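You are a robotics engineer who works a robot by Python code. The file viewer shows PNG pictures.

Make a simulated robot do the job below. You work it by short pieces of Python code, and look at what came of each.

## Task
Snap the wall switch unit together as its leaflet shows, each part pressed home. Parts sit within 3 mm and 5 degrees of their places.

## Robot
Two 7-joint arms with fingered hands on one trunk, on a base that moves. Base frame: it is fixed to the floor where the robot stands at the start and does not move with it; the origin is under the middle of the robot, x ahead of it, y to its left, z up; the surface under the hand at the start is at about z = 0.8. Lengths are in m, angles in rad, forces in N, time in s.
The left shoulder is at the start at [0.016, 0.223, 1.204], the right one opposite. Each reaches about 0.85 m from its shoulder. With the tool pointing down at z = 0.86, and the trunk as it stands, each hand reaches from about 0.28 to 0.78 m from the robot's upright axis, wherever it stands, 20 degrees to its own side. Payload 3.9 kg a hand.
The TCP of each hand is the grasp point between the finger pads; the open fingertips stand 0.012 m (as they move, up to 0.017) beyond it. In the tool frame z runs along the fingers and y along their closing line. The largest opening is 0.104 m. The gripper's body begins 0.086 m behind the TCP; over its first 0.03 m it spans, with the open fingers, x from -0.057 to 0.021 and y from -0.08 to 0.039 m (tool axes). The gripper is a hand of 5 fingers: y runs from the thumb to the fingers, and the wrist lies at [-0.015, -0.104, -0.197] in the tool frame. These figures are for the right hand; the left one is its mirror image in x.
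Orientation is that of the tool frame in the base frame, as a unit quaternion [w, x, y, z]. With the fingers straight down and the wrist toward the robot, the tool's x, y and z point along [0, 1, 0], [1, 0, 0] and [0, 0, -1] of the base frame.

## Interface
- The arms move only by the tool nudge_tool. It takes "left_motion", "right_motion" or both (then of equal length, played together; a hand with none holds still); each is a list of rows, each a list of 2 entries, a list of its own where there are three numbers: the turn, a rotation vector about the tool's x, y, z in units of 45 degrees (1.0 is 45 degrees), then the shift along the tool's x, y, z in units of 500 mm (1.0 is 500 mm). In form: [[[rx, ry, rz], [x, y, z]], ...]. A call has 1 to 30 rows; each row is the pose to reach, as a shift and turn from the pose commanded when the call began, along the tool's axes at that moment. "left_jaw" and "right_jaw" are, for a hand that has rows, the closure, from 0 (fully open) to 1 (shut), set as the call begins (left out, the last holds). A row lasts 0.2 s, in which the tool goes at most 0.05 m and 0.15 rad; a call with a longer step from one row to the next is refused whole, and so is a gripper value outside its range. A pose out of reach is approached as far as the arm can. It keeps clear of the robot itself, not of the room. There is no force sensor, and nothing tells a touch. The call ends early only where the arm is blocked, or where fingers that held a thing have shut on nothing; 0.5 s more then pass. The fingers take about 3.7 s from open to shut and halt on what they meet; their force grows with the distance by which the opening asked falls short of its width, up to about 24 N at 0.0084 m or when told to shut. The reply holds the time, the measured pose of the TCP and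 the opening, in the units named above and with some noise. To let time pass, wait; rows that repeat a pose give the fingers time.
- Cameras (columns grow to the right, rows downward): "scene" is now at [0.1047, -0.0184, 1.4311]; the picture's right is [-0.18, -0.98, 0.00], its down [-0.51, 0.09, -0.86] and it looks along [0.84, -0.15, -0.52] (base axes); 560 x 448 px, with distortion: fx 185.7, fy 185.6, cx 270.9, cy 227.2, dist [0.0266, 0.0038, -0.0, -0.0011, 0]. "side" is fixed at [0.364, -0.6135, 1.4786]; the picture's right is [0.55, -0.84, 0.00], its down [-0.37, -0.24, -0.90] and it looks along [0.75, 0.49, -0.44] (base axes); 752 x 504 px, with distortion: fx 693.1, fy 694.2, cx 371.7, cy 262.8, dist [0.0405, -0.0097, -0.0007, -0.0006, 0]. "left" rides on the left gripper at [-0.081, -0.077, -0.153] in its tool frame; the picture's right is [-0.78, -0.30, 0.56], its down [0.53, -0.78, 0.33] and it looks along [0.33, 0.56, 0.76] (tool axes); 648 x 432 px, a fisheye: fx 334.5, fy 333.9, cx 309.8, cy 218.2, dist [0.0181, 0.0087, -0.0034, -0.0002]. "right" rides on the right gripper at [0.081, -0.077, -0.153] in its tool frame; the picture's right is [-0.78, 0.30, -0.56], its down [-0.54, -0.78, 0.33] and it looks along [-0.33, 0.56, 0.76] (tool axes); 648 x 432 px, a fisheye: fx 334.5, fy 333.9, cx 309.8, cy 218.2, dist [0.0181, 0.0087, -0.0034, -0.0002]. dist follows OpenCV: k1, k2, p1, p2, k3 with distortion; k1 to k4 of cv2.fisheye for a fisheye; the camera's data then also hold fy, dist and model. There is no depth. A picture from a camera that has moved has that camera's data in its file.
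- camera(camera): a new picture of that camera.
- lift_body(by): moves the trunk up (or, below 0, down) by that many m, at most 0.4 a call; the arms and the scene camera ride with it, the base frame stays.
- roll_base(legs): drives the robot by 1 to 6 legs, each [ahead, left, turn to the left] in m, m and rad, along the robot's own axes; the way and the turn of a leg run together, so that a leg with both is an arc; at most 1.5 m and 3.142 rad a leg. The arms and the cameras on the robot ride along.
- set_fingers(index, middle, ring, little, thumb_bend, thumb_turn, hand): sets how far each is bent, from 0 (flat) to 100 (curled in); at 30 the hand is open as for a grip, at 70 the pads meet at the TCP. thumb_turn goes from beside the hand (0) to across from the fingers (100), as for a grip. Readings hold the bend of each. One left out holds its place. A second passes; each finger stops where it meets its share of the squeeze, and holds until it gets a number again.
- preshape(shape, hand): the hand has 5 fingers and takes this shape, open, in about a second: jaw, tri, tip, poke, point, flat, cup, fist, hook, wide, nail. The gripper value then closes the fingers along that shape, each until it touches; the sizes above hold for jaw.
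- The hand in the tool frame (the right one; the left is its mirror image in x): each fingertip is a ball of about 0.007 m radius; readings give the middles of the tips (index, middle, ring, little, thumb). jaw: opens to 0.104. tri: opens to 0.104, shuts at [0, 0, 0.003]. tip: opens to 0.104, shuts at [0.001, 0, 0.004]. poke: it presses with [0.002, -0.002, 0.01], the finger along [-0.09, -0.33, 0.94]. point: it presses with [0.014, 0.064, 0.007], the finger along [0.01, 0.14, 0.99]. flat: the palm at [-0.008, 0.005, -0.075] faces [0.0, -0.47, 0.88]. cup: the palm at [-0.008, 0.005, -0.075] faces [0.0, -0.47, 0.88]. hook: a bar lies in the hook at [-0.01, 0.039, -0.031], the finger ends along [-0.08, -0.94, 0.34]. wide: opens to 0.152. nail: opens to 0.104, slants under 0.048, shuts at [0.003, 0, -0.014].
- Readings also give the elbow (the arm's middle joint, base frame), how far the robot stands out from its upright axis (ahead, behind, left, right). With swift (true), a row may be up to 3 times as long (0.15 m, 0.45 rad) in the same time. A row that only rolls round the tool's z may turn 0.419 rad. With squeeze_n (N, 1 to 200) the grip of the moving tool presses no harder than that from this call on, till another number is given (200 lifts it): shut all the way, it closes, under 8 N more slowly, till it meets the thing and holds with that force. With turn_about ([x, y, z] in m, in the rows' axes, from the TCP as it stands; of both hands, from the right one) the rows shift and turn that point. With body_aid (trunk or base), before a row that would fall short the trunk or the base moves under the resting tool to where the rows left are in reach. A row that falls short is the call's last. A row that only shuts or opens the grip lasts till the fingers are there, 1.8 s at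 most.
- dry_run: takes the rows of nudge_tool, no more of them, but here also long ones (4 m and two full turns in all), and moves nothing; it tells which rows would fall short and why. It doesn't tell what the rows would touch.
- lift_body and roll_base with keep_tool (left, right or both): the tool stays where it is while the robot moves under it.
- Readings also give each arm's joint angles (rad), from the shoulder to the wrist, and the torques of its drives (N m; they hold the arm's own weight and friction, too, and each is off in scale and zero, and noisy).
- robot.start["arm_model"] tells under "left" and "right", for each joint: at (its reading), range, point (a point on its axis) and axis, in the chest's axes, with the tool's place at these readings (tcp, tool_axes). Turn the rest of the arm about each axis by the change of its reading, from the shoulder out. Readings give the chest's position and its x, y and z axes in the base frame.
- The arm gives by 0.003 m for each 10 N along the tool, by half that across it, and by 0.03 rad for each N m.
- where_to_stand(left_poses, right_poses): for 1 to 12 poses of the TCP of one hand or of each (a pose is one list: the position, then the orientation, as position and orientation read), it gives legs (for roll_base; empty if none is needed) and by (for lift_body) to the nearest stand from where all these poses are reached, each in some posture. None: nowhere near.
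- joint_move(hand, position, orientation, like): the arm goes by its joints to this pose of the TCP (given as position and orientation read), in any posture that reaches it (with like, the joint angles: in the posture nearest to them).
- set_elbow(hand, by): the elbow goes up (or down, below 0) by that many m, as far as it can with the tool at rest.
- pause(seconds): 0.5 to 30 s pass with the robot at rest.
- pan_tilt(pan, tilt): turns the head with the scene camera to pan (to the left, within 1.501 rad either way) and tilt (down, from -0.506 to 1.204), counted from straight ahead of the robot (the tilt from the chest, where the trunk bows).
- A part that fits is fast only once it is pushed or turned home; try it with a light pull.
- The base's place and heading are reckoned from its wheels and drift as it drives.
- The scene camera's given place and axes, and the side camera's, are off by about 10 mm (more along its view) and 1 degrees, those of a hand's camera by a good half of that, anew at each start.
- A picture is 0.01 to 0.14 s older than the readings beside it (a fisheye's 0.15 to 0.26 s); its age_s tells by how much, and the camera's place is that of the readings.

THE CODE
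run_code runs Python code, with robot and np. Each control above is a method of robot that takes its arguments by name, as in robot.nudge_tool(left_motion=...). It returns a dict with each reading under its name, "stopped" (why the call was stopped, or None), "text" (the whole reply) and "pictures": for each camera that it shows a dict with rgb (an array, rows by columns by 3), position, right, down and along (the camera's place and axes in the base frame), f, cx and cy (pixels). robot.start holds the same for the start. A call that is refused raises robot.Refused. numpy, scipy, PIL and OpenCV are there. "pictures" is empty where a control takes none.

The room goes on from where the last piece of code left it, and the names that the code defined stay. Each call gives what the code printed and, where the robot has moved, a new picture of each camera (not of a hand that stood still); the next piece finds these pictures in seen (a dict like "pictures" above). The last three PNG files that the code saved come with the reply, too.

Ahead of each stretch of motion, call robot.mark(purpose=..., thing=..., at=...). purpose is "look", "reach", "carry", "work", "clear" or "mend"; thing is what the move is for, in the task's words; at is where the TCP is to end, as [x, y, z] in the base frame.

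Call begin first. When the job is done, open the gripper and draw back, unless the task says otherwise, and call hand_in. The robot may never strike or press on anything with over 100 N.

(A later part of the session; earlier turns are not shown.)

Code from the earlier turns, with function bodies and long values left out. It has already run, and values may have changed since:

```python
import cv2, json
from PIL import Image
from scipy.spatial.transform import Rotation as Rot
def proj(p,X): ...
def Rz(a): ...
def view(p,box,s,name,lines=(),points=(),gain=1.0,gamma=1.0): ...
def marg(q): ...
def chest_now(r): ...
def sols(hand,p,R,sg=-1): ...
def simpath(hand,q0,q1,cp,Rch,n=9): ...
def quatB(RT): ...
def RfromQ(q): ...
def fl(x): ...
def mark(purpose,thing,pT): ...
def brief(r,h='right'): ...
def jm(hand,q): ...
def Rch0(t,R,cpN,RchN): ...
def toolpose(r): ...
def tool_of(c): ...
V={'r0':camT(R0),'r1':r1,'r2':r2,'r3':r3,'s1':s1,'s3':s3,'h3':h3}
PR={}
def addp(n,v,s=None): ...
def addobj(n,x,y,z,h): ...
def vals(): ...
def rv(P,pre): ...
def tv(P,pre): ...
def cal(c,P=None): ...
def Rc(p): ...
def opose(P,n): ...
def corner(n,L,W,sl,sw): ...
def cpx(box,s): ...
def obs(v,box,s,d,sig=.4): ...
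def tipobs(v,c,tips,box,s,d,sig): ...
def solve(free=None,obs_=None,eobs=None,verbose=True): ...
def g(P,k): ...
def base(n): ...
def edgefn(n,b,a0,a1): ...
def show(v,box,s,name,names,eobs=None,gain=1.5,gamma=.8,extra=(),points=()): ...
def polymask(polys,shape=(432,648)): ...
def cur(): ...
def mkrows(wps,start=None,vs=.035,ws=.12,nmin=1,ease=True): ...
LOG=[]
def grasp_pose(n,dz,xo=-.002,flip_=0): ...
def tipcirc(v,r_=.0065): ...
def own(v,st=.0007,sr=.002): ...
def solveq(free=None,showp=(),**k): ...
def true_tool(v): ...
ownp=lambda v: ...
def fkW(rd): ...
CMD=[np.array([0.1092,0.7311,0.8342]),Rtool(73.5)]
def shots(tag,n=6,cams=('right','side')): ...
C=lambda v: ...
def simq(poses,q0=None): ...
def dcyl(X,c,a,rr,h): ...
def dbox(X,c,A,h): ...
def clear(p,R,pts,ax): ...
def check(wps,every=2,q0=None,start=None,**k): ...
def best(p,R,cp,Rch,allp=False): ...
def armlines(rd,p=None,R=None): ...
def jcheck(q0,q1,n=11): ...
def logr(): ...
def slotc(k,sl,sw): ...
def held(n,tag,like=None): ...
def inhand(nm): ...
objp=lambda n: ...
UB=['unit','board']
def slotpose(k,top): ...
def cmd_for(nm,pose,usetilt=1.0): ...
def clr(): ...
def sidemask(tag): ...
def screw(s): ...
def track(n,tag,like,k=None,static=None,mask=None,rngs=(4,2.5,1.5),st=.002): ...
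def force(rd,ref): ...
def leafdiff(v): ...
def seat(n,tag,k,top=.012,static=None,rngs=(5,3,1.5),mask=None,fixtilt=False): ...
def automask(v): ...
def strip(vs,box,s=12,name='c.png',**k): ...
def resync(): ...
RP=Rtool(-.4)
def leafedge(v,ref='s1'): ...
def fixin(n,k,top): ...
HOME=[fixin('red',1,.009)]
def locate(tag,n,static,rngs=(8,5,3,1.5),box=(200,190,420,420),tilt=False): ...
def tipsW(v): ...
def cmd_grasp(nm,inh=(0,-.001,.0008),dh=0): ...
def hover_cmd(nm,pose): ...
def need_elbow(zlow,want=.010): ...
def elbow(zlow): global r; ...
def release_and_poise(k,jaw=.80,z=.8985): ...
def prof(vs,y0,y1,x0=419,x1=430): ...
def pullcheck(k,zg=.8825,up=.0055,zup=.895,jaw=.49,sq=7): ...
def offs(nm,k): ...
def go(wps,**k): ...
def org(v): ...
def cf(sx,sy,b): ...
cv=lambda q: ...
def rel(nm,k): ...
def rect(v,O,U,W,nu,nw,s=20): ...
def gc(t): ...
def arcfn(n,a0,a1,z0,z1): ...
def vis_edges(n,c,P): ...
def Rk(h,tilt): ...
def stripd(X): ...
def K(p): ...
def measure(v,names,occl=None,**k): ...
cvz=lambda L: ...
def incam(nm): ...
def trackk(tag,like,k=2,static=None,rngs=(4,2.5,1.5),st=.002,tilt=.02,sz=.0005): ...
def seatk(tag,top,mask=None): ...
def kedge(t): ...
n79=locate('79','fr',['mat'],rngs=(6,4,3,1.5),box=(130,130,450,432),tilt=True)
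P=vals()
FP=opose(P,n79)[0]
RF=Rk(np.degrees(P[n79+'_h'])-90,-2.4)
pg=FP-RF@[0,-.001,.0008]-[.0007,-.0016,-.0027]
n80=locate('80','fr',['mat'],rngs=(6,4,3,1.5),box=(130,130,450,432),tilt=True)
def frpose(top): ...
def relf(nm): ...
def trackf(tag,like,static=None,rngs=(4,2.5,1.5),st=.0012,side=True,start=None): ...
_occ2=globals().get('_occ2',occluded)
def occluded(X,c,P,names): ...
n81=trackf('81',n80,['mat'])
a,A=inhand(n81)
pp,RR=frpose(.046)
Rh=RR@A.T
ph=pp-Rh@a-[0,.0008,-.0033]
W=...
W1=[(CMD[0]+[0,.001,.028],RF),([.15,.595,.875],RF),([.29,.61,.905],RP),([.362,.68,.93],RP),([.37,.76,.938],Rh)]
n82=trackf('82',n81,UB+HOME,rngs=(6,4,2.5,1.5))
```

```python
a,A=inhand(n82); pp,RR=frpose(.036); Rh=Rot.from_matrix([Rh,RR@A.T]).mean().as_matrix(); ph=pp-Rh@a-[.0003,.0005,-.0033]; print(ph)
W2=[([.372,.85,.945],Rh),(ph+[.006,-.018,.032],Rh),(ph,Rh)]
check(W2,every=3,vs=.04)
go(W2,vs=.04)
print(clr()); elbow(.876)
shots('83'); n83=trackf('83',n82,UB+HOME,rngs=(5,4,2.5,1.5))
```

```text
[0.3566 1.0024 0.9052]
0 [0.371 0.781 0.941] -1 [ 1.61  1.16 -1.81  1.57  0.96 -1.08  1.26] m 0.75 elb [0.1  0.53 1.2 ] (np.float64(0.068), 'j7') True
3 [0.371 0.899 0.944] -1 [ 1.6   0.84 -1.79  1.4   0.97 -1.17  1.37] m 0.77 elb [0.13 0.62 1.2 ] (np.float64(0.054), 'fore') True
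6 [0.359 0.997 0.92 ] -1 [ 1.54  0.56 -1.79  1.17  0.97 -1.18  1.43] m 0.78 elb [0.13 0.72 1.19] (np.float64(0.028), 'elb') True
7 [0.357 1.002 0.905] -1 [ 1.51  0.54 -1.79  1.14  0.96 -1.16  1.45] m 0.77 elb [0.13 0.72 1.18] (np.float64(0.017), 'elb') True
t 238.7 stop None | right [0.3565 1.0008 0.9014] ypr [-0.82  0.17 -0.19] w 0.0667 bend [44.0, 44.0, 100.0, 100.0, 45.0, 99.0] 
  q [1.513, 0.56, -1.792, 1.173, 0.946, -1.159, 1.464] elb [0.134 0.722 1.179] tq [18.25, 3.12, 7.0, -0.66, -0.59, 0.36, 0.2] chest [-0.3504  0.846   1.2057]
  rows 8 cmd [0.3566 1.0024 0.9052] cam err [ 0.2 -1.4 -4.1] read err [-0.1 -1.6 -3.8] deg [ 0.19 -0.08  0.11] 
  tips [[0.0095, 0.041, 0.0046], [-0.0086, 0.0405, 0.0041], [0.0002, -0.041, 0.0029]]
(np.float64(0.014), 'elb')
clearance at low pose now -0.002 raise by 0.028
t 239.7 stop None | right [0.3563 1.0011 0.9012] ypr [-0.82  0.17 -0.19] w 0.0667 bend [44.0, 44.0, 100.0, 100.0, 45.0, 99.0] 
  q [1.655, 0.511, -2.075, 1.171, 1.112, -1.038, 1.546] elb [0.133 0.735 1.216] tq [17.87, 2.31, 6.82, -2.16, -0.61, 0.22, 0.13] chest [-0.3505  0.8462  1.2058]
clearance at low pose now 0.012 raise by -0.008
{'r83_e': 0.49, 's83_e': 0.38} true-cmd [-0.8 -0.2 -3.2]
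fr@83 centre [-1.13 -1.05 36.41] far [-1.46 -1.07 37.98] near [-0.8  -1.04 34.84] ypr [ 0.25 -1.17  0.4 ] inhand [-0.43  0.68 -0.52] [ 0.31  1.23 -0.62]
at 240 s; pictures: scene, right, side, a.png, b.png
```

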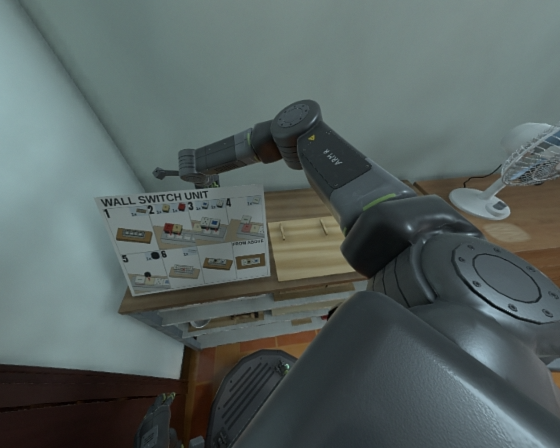

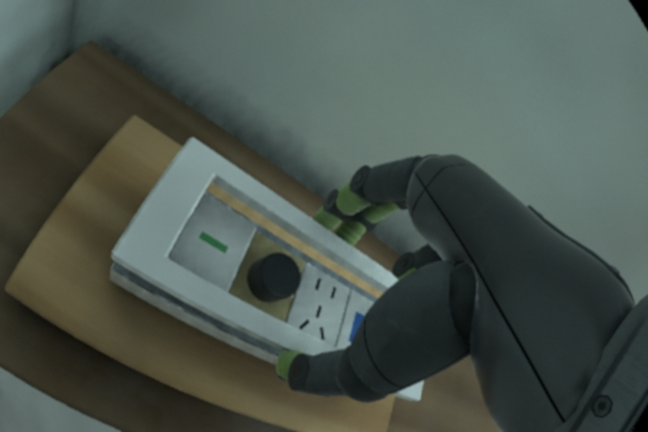

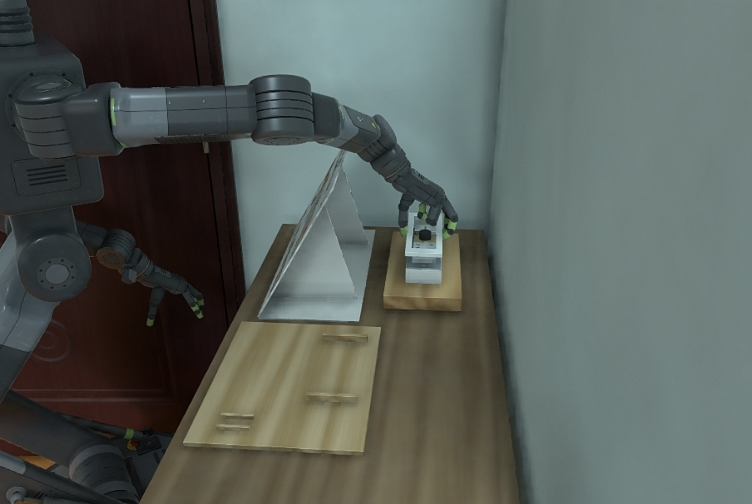

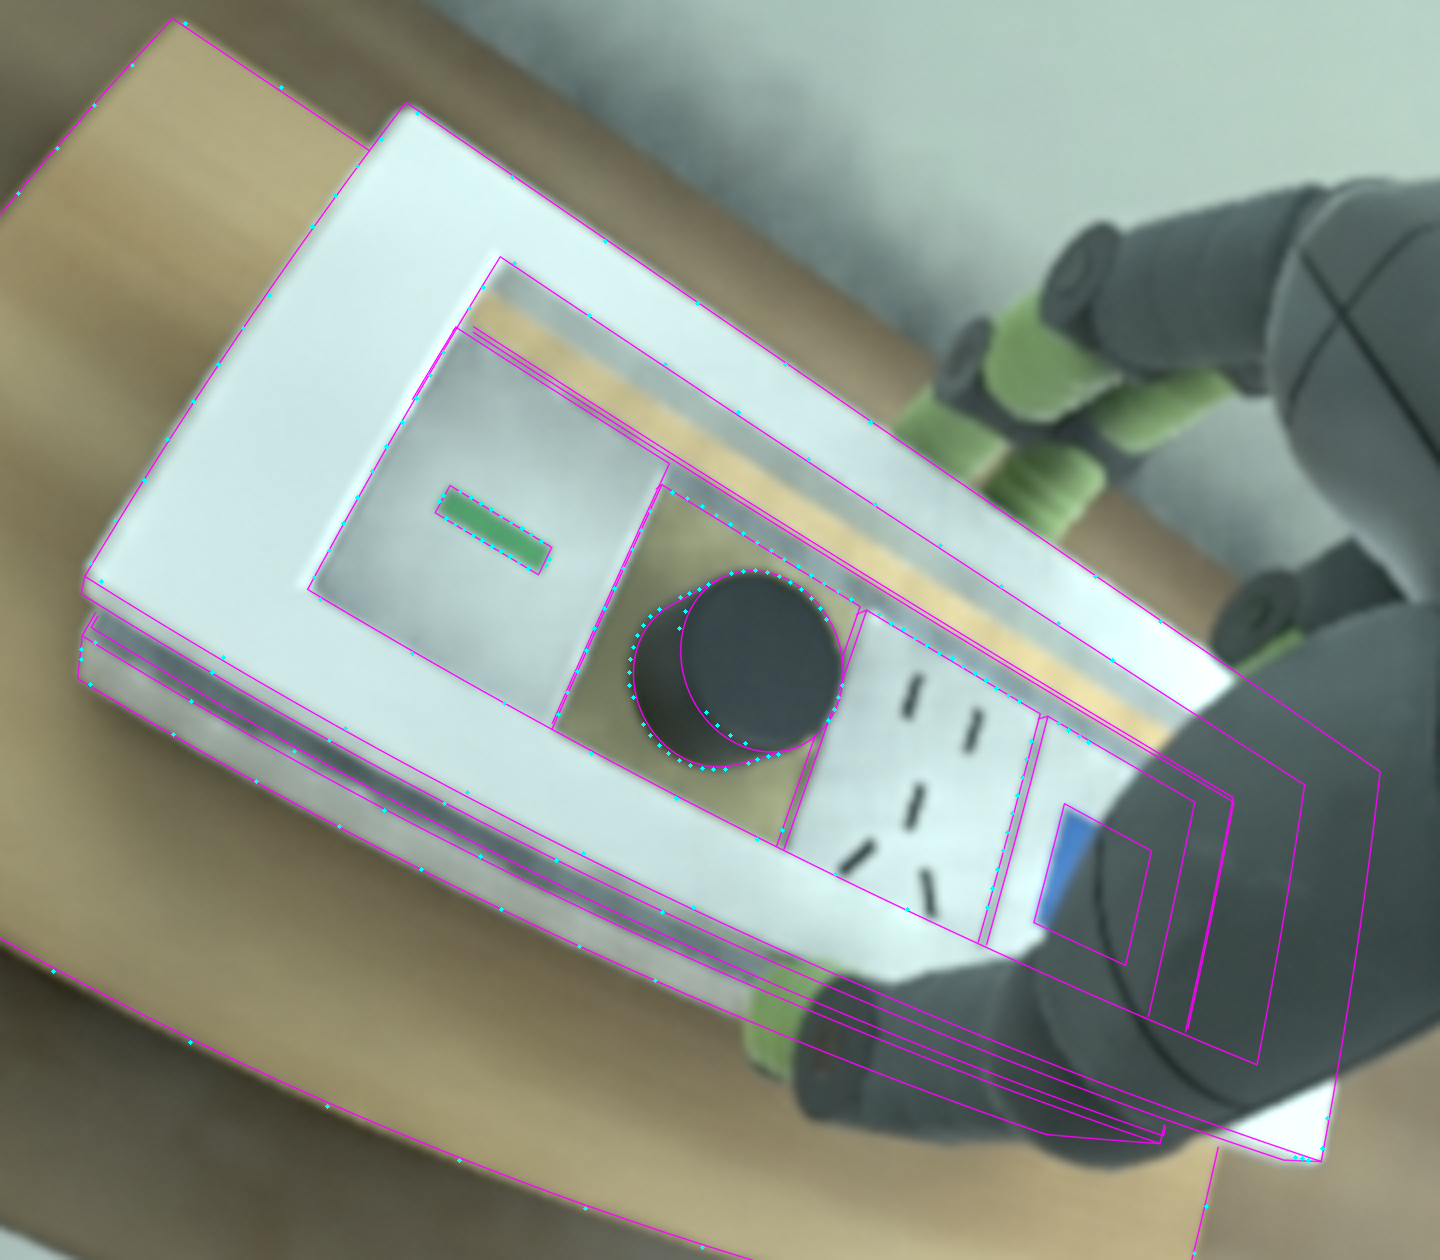

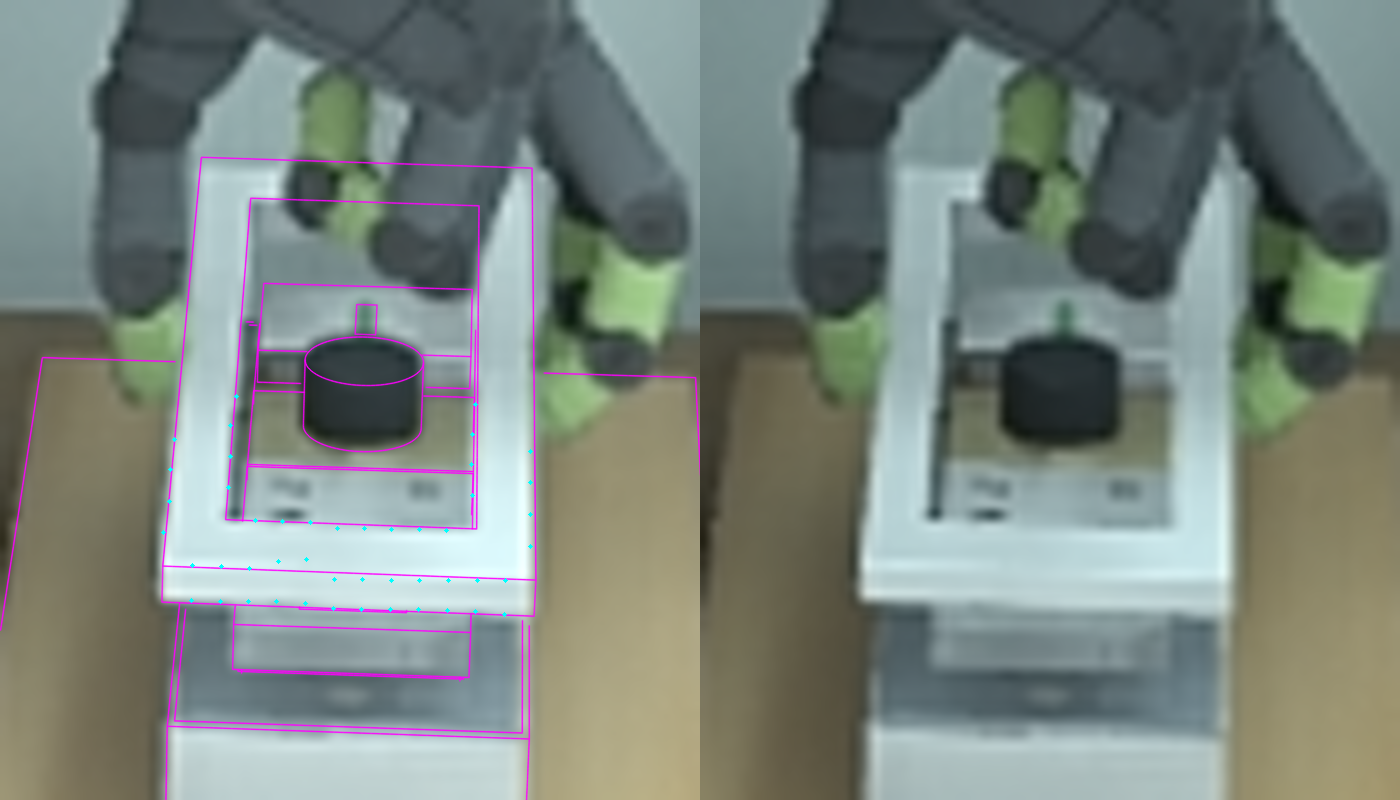

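```python
p,R=cmd_for(n83,frpose(.029),usetilt=.75); print(p-CMD[0])
go([(p,R)],nmin=3); ref=LOG[-2:]; print(clr())
shots('84'); n84=trackf('84',n83,UB+HOME)
```

```text
[ 0.0011  0.001  -0.0074]
t 240.8 stop None | right [0.3595 1.0027 0.8931] ypr [-0.93 -0.16 -1.22] w 0.0666 bend [44.0, 44.0, 100.0, 100.0, 45.0, 99.0] 
  q [1.635, 0.49, -2.077, 1.14, 1.105, -1.04, 1.539] elb [0.131 0.74  1.211] tq [17.85, 2.06, 6.36, -2.21, -0.63, 0.35, 0.23] chest [-0.3504  0.846   1.2058]
  rows 3 cmd [0.3577 1.0034 0.8978] cam err [ 1.5 -0.5 -5.7] read err [ 1.8 -0.7 -4.7] deg [0.03 0.03 0.39] 
  tips [[0.0095, 0.041, 0.0046], [-0.0088, 0.0414, 0.0039], [0.0002, -0.041, 0.0029]]
(np.float64(0.022), 'wrist')
{'r84_e': 0.49, 's84_e': 0.31} true-cmd [ 0.2 -0.1 -3.7]
fr@84 centre [ 0.92  0.39 28.2 ] far [ 0.32  0.39 27.83] near [ 1.52  0.39 28.57] ypr [ 0.45  0.28 -0.49] inhand [-0.19  0.6  -0.23] [-0.34  0.82 -0.81]
at 241 s; pictures: scene, right, side, a.png, b.png
```

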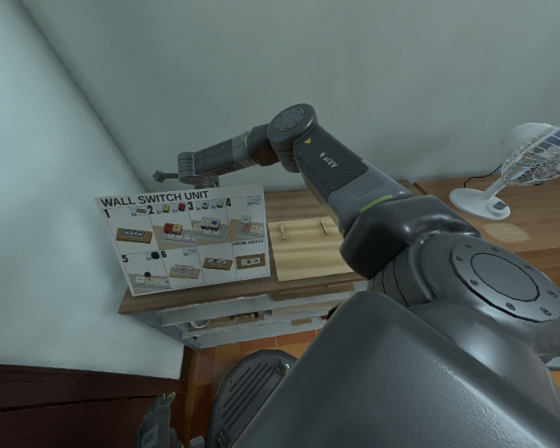

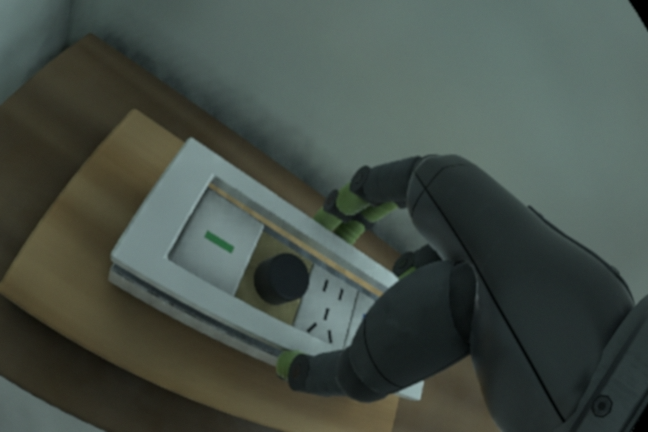

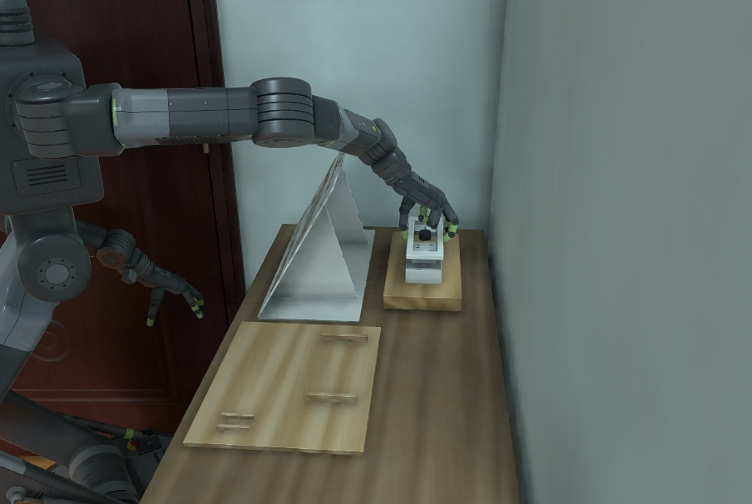

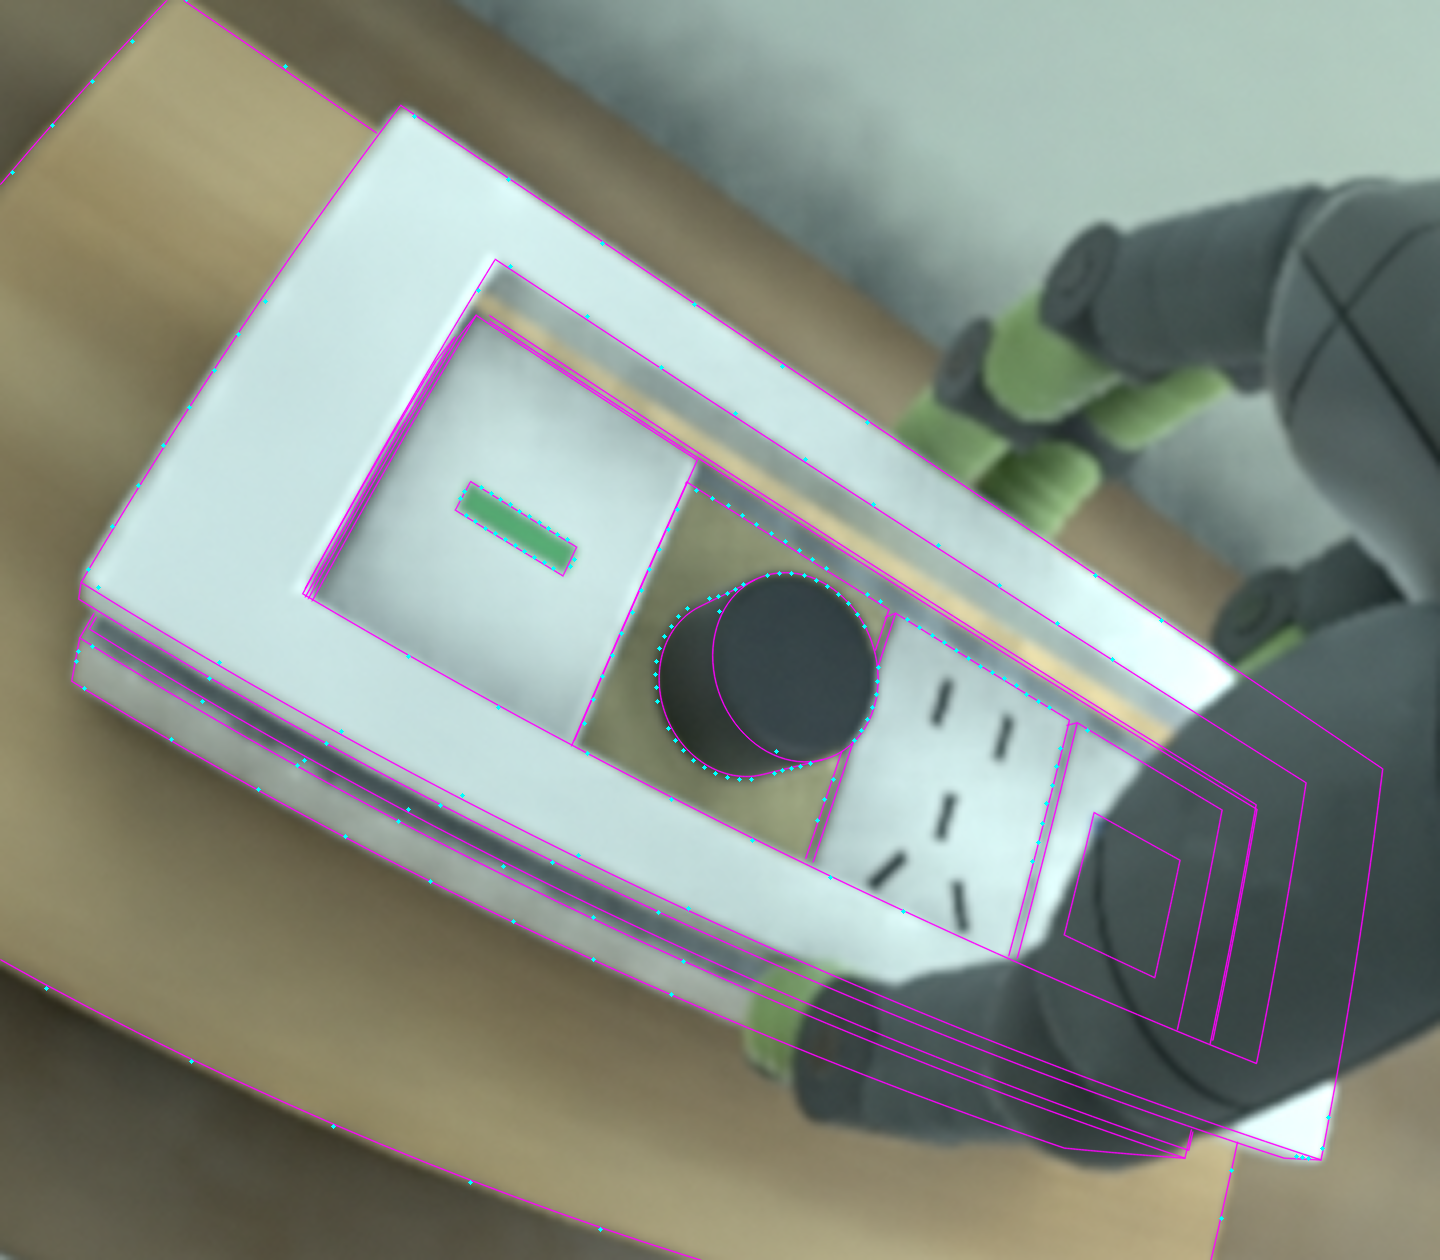

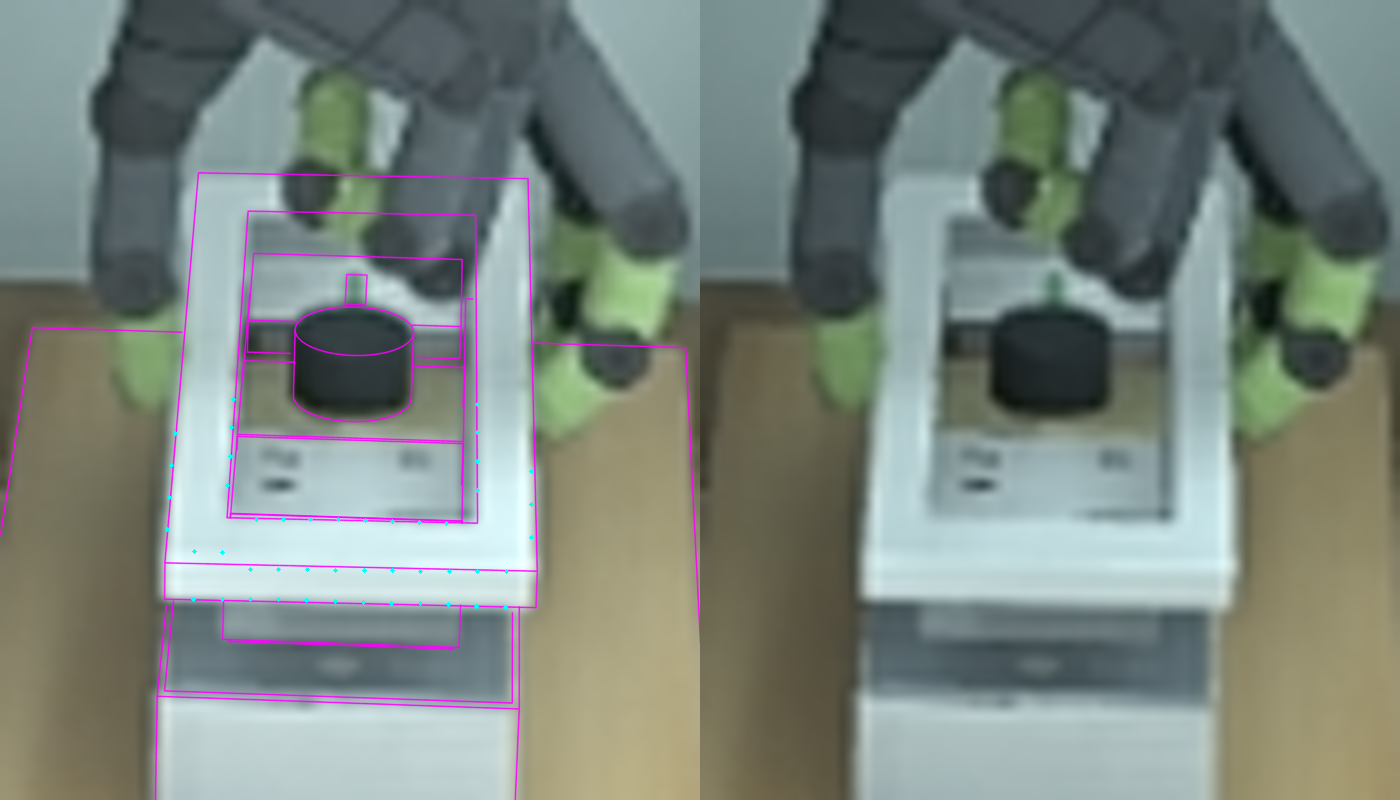

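```python
R=Rz(np.radians(-.4))@CMD[1]; p=CMD[0]+[-.0008,-.0001,-.0075]
go([(p+[0,0,.006],R),(p,R)],vs=.003); print('F',force(LOG[-1],ref),clr())
shots('85'); n85=trackf('85',n84,UB+HOME)
```

```text
t 242.0 stop None | right [0.358  1.0017 0.8861] ypr [-1.4  -0.04 -1.2 ] w 0.0666 bend [44.0, 44.0, 100.0, 100.0, 45.0, 99.0] 
  q [1.621, 0.487, -2.077, 1.134, 1.094, -1.038, 1.555] elb [0.134 0.743 1.206] tq [17.96, 2.09, 6.47, -2.22, -0.55, 0.35, 0.15] chest [-0.3505  0.8462  1.2058]
  rows 4 cmd [0.3569 1.0033 0.8903] cam err [ 0.6 -0.9 -5.1] read err [ 1.  -1.6 -4.2] deg [0.1  0.03 0.22] 
  tips [[0.0095, 0.041, 0.0046], [-0.0088, 0.0414, 0.0039], [0.0002, -0.041, 0.0029]]
F [ 0.  -0.2  0.2] (np.float64(0.017), 'wrist')
{'r85_e': 0.48, 's85_e': 0.25} true-cmd [-0.7 -0.2 -3.4]
fr@85 centre [-0.43  0.13 20.4 ] far [-0.31  0.12 19.94] near [-0.55  0.13 20.87] ypr [-0.09  0.34 -0.63] inhand [-0.23  0.88  0.32] [-0.42  0.67 -0.7 ]
at 242 s; pictures: scene, right, side, a.png, b.png
```

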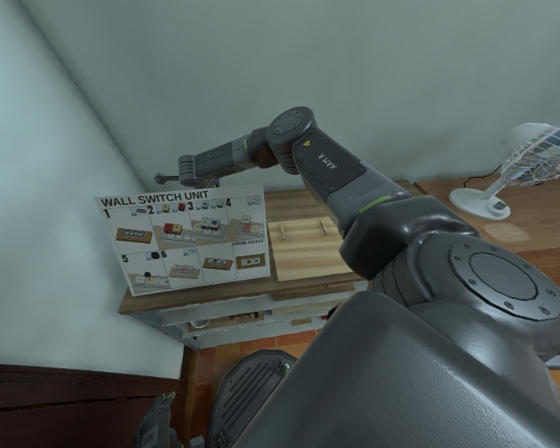

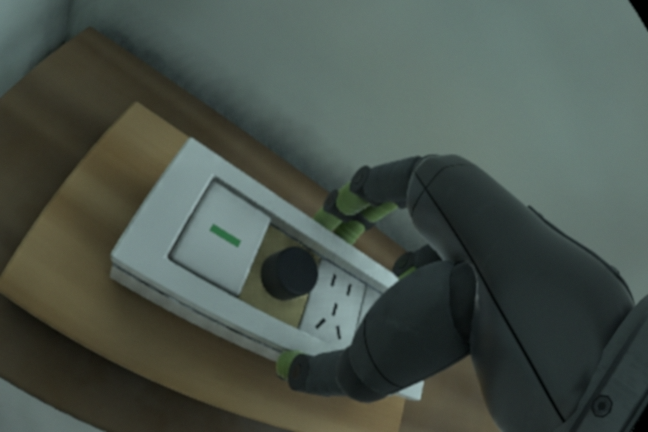

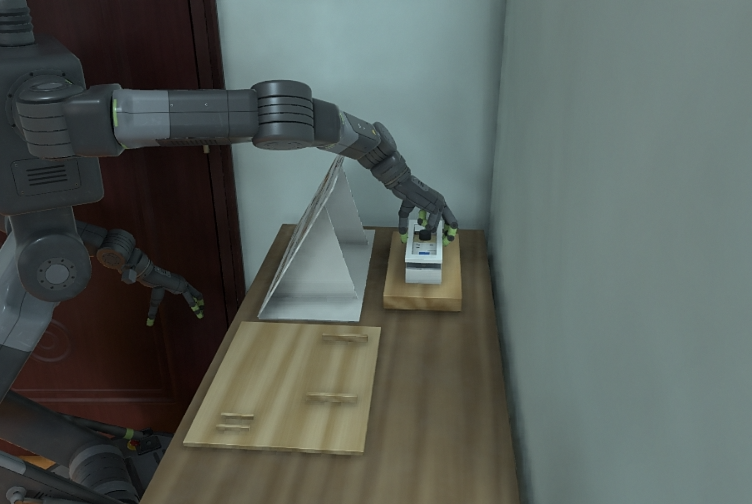

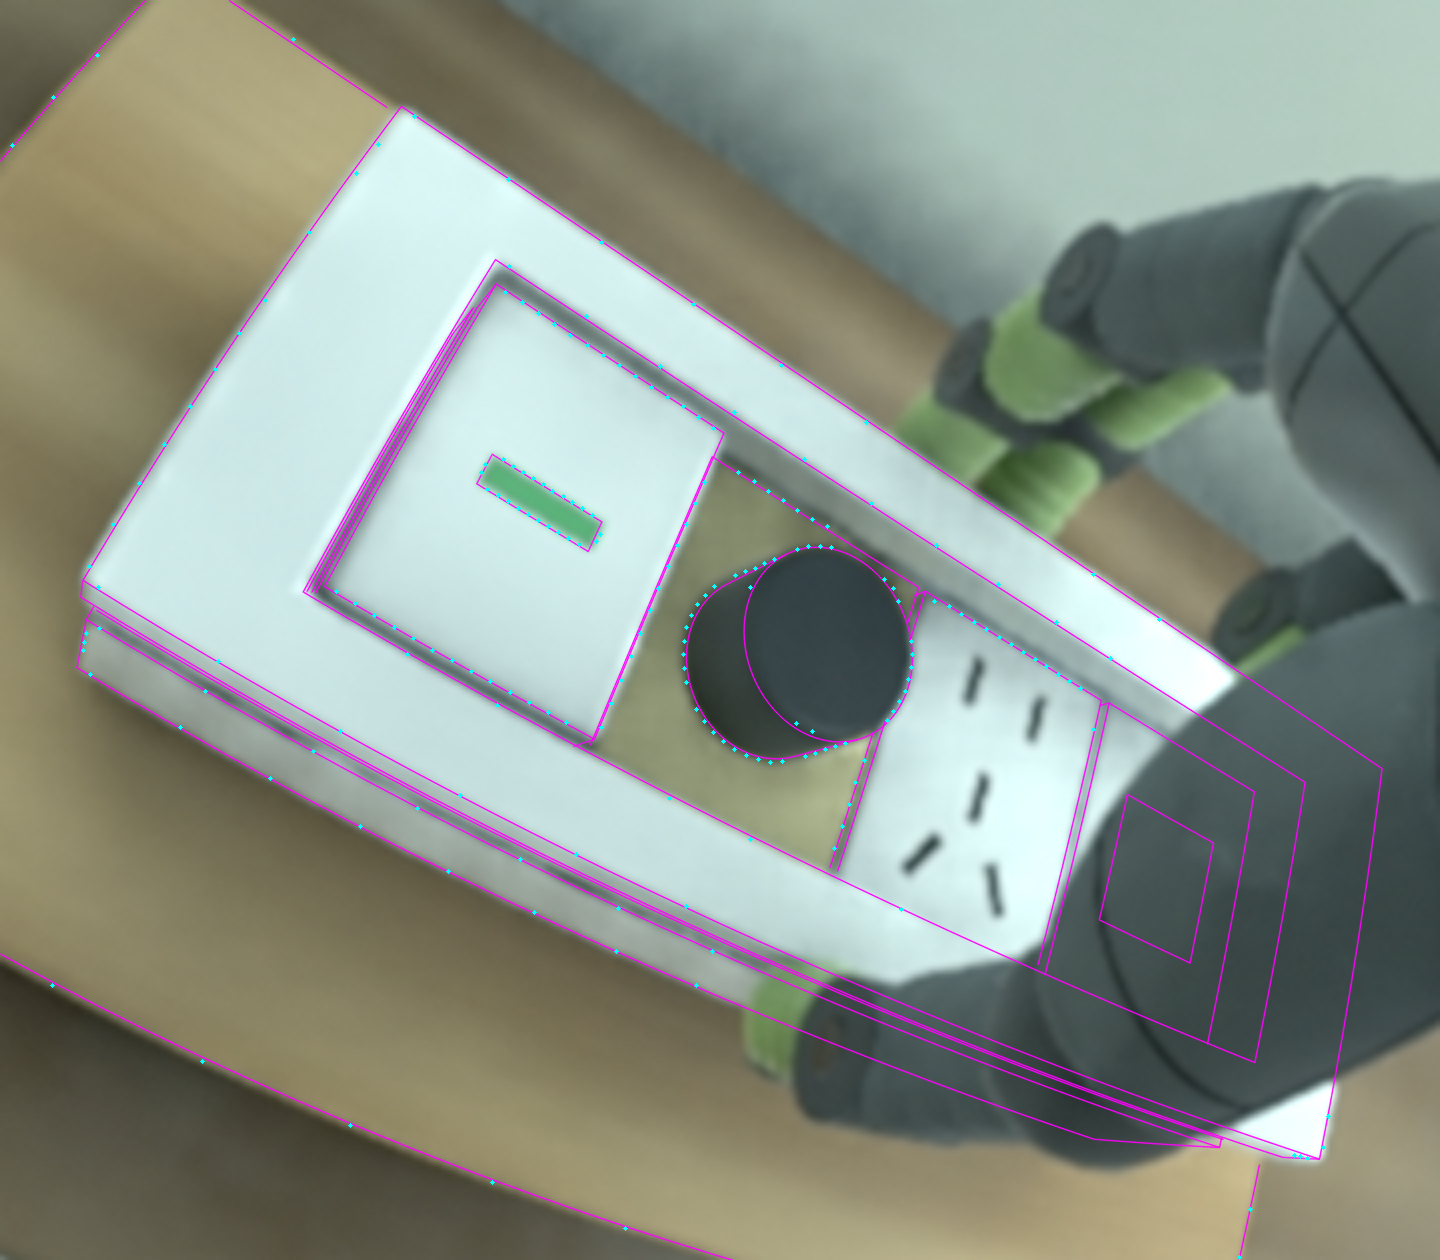

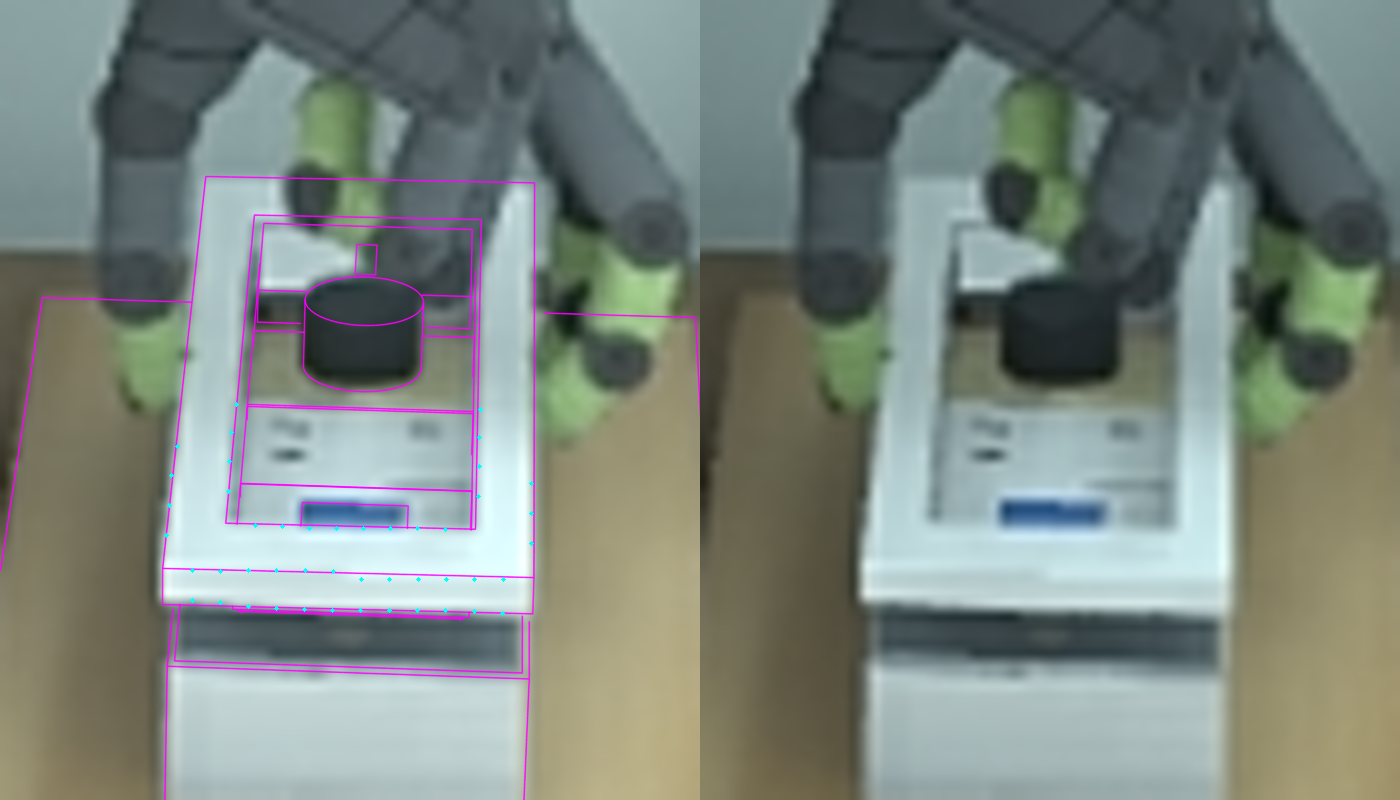

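```python
mark('work','cover frame',CMD[0]+[0,0,-.011])
go([(CMD[0]+[.0002,0,-.006],CMD[1])],vs=.002); F=force(LOG[-1],ref); print('F',F,clr())
if F[2]<1.3:
    go([(CMD[0]+[0,0,-.0045],CMD[1])],vs=.002); print('F',force(LOG[-1],ref),clr())
shots('86'); n86=trackf('86',n85,UB+HOME)
```

```text
t 243.1 stop None | right [0.3579 1.0012 0.88  ] ypr [-1.4  -0.04 -1.2 ] w 0.066 bend [44.0, 44.0, 100.0, 100.0, 45.0, 99.0] 
  q [1.607, 0.478, -2.073, 1.115, 1.093, -1.03, 1.553] elb [0.13  0.745 1.199] tq [18.47, 2.09, 6.64, -2.29, -0.65, 0.55, 0.24] chest [-0.3507  0.846   1.2058]
  rows 5 cmd [0.3571 1.0033 0.8843] cam err [ 0.9 -0.  -2.7] read err [ 0.8 -2.1 -4.3] deg [-0.06  0.05  0.27] 
  tips [[0.0076, 0.0394, 0.0043], [-0.0087, 0.0408, 0.0036], [-0.0003, -0.0411, 0.0032]]
F [-0.8 -1.   0.3] (np.float64(0.013), 'wrist')
t 244.0 stop None | right [0.3594 1.0015 0.8767] ypr [-1.4  -0.04 -1.2 ] w 0.066 bend [44.0, 44.0, 100.0, 100.0, 45.0, 99.0] 
  q [1.6, 0.476, -2.073, 1.112, 1.087, -1.025, 1.557] elb [0.132 0.747 1.197] tq [18.12, 2.27, 6.28, -2.56, -0.68, 0.38, 0.27] chest [-0.3506  0.8461  1.2058]
  rows 4 cmd [0.3571 1.0033 0.8798] cam err [ 1.  -0.9 -3.1] read err [ 2.2 -1.8 -3.1] deg [ 0.02 -0.01  0.28] 
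  tips [[0.0076, 0.0394, 0.0043], [-0.0087, 0.0408, 0.0036], [-0.0003, -0.0411, 0.0032]]
F [-1.2 -0.5  0.8] (np.float64(0.013), 'wrist')
{'s86_e': 0.45, 'r86_e': 0.49} true-cmd [ 0.4  0.5 -2.1]
fr@86 centre [ 0.27  0.59 11.76] far [ 0.57  0.59 12.18] near [-0.04  0.6  11.35] ypr [-0.23 -0.31 -0.08] inhand [-0.46  0.28 -0.21] [-0.07  1.24 -0.47]
at 244 s; pictures: scene, right, side, a.png, b.png
```

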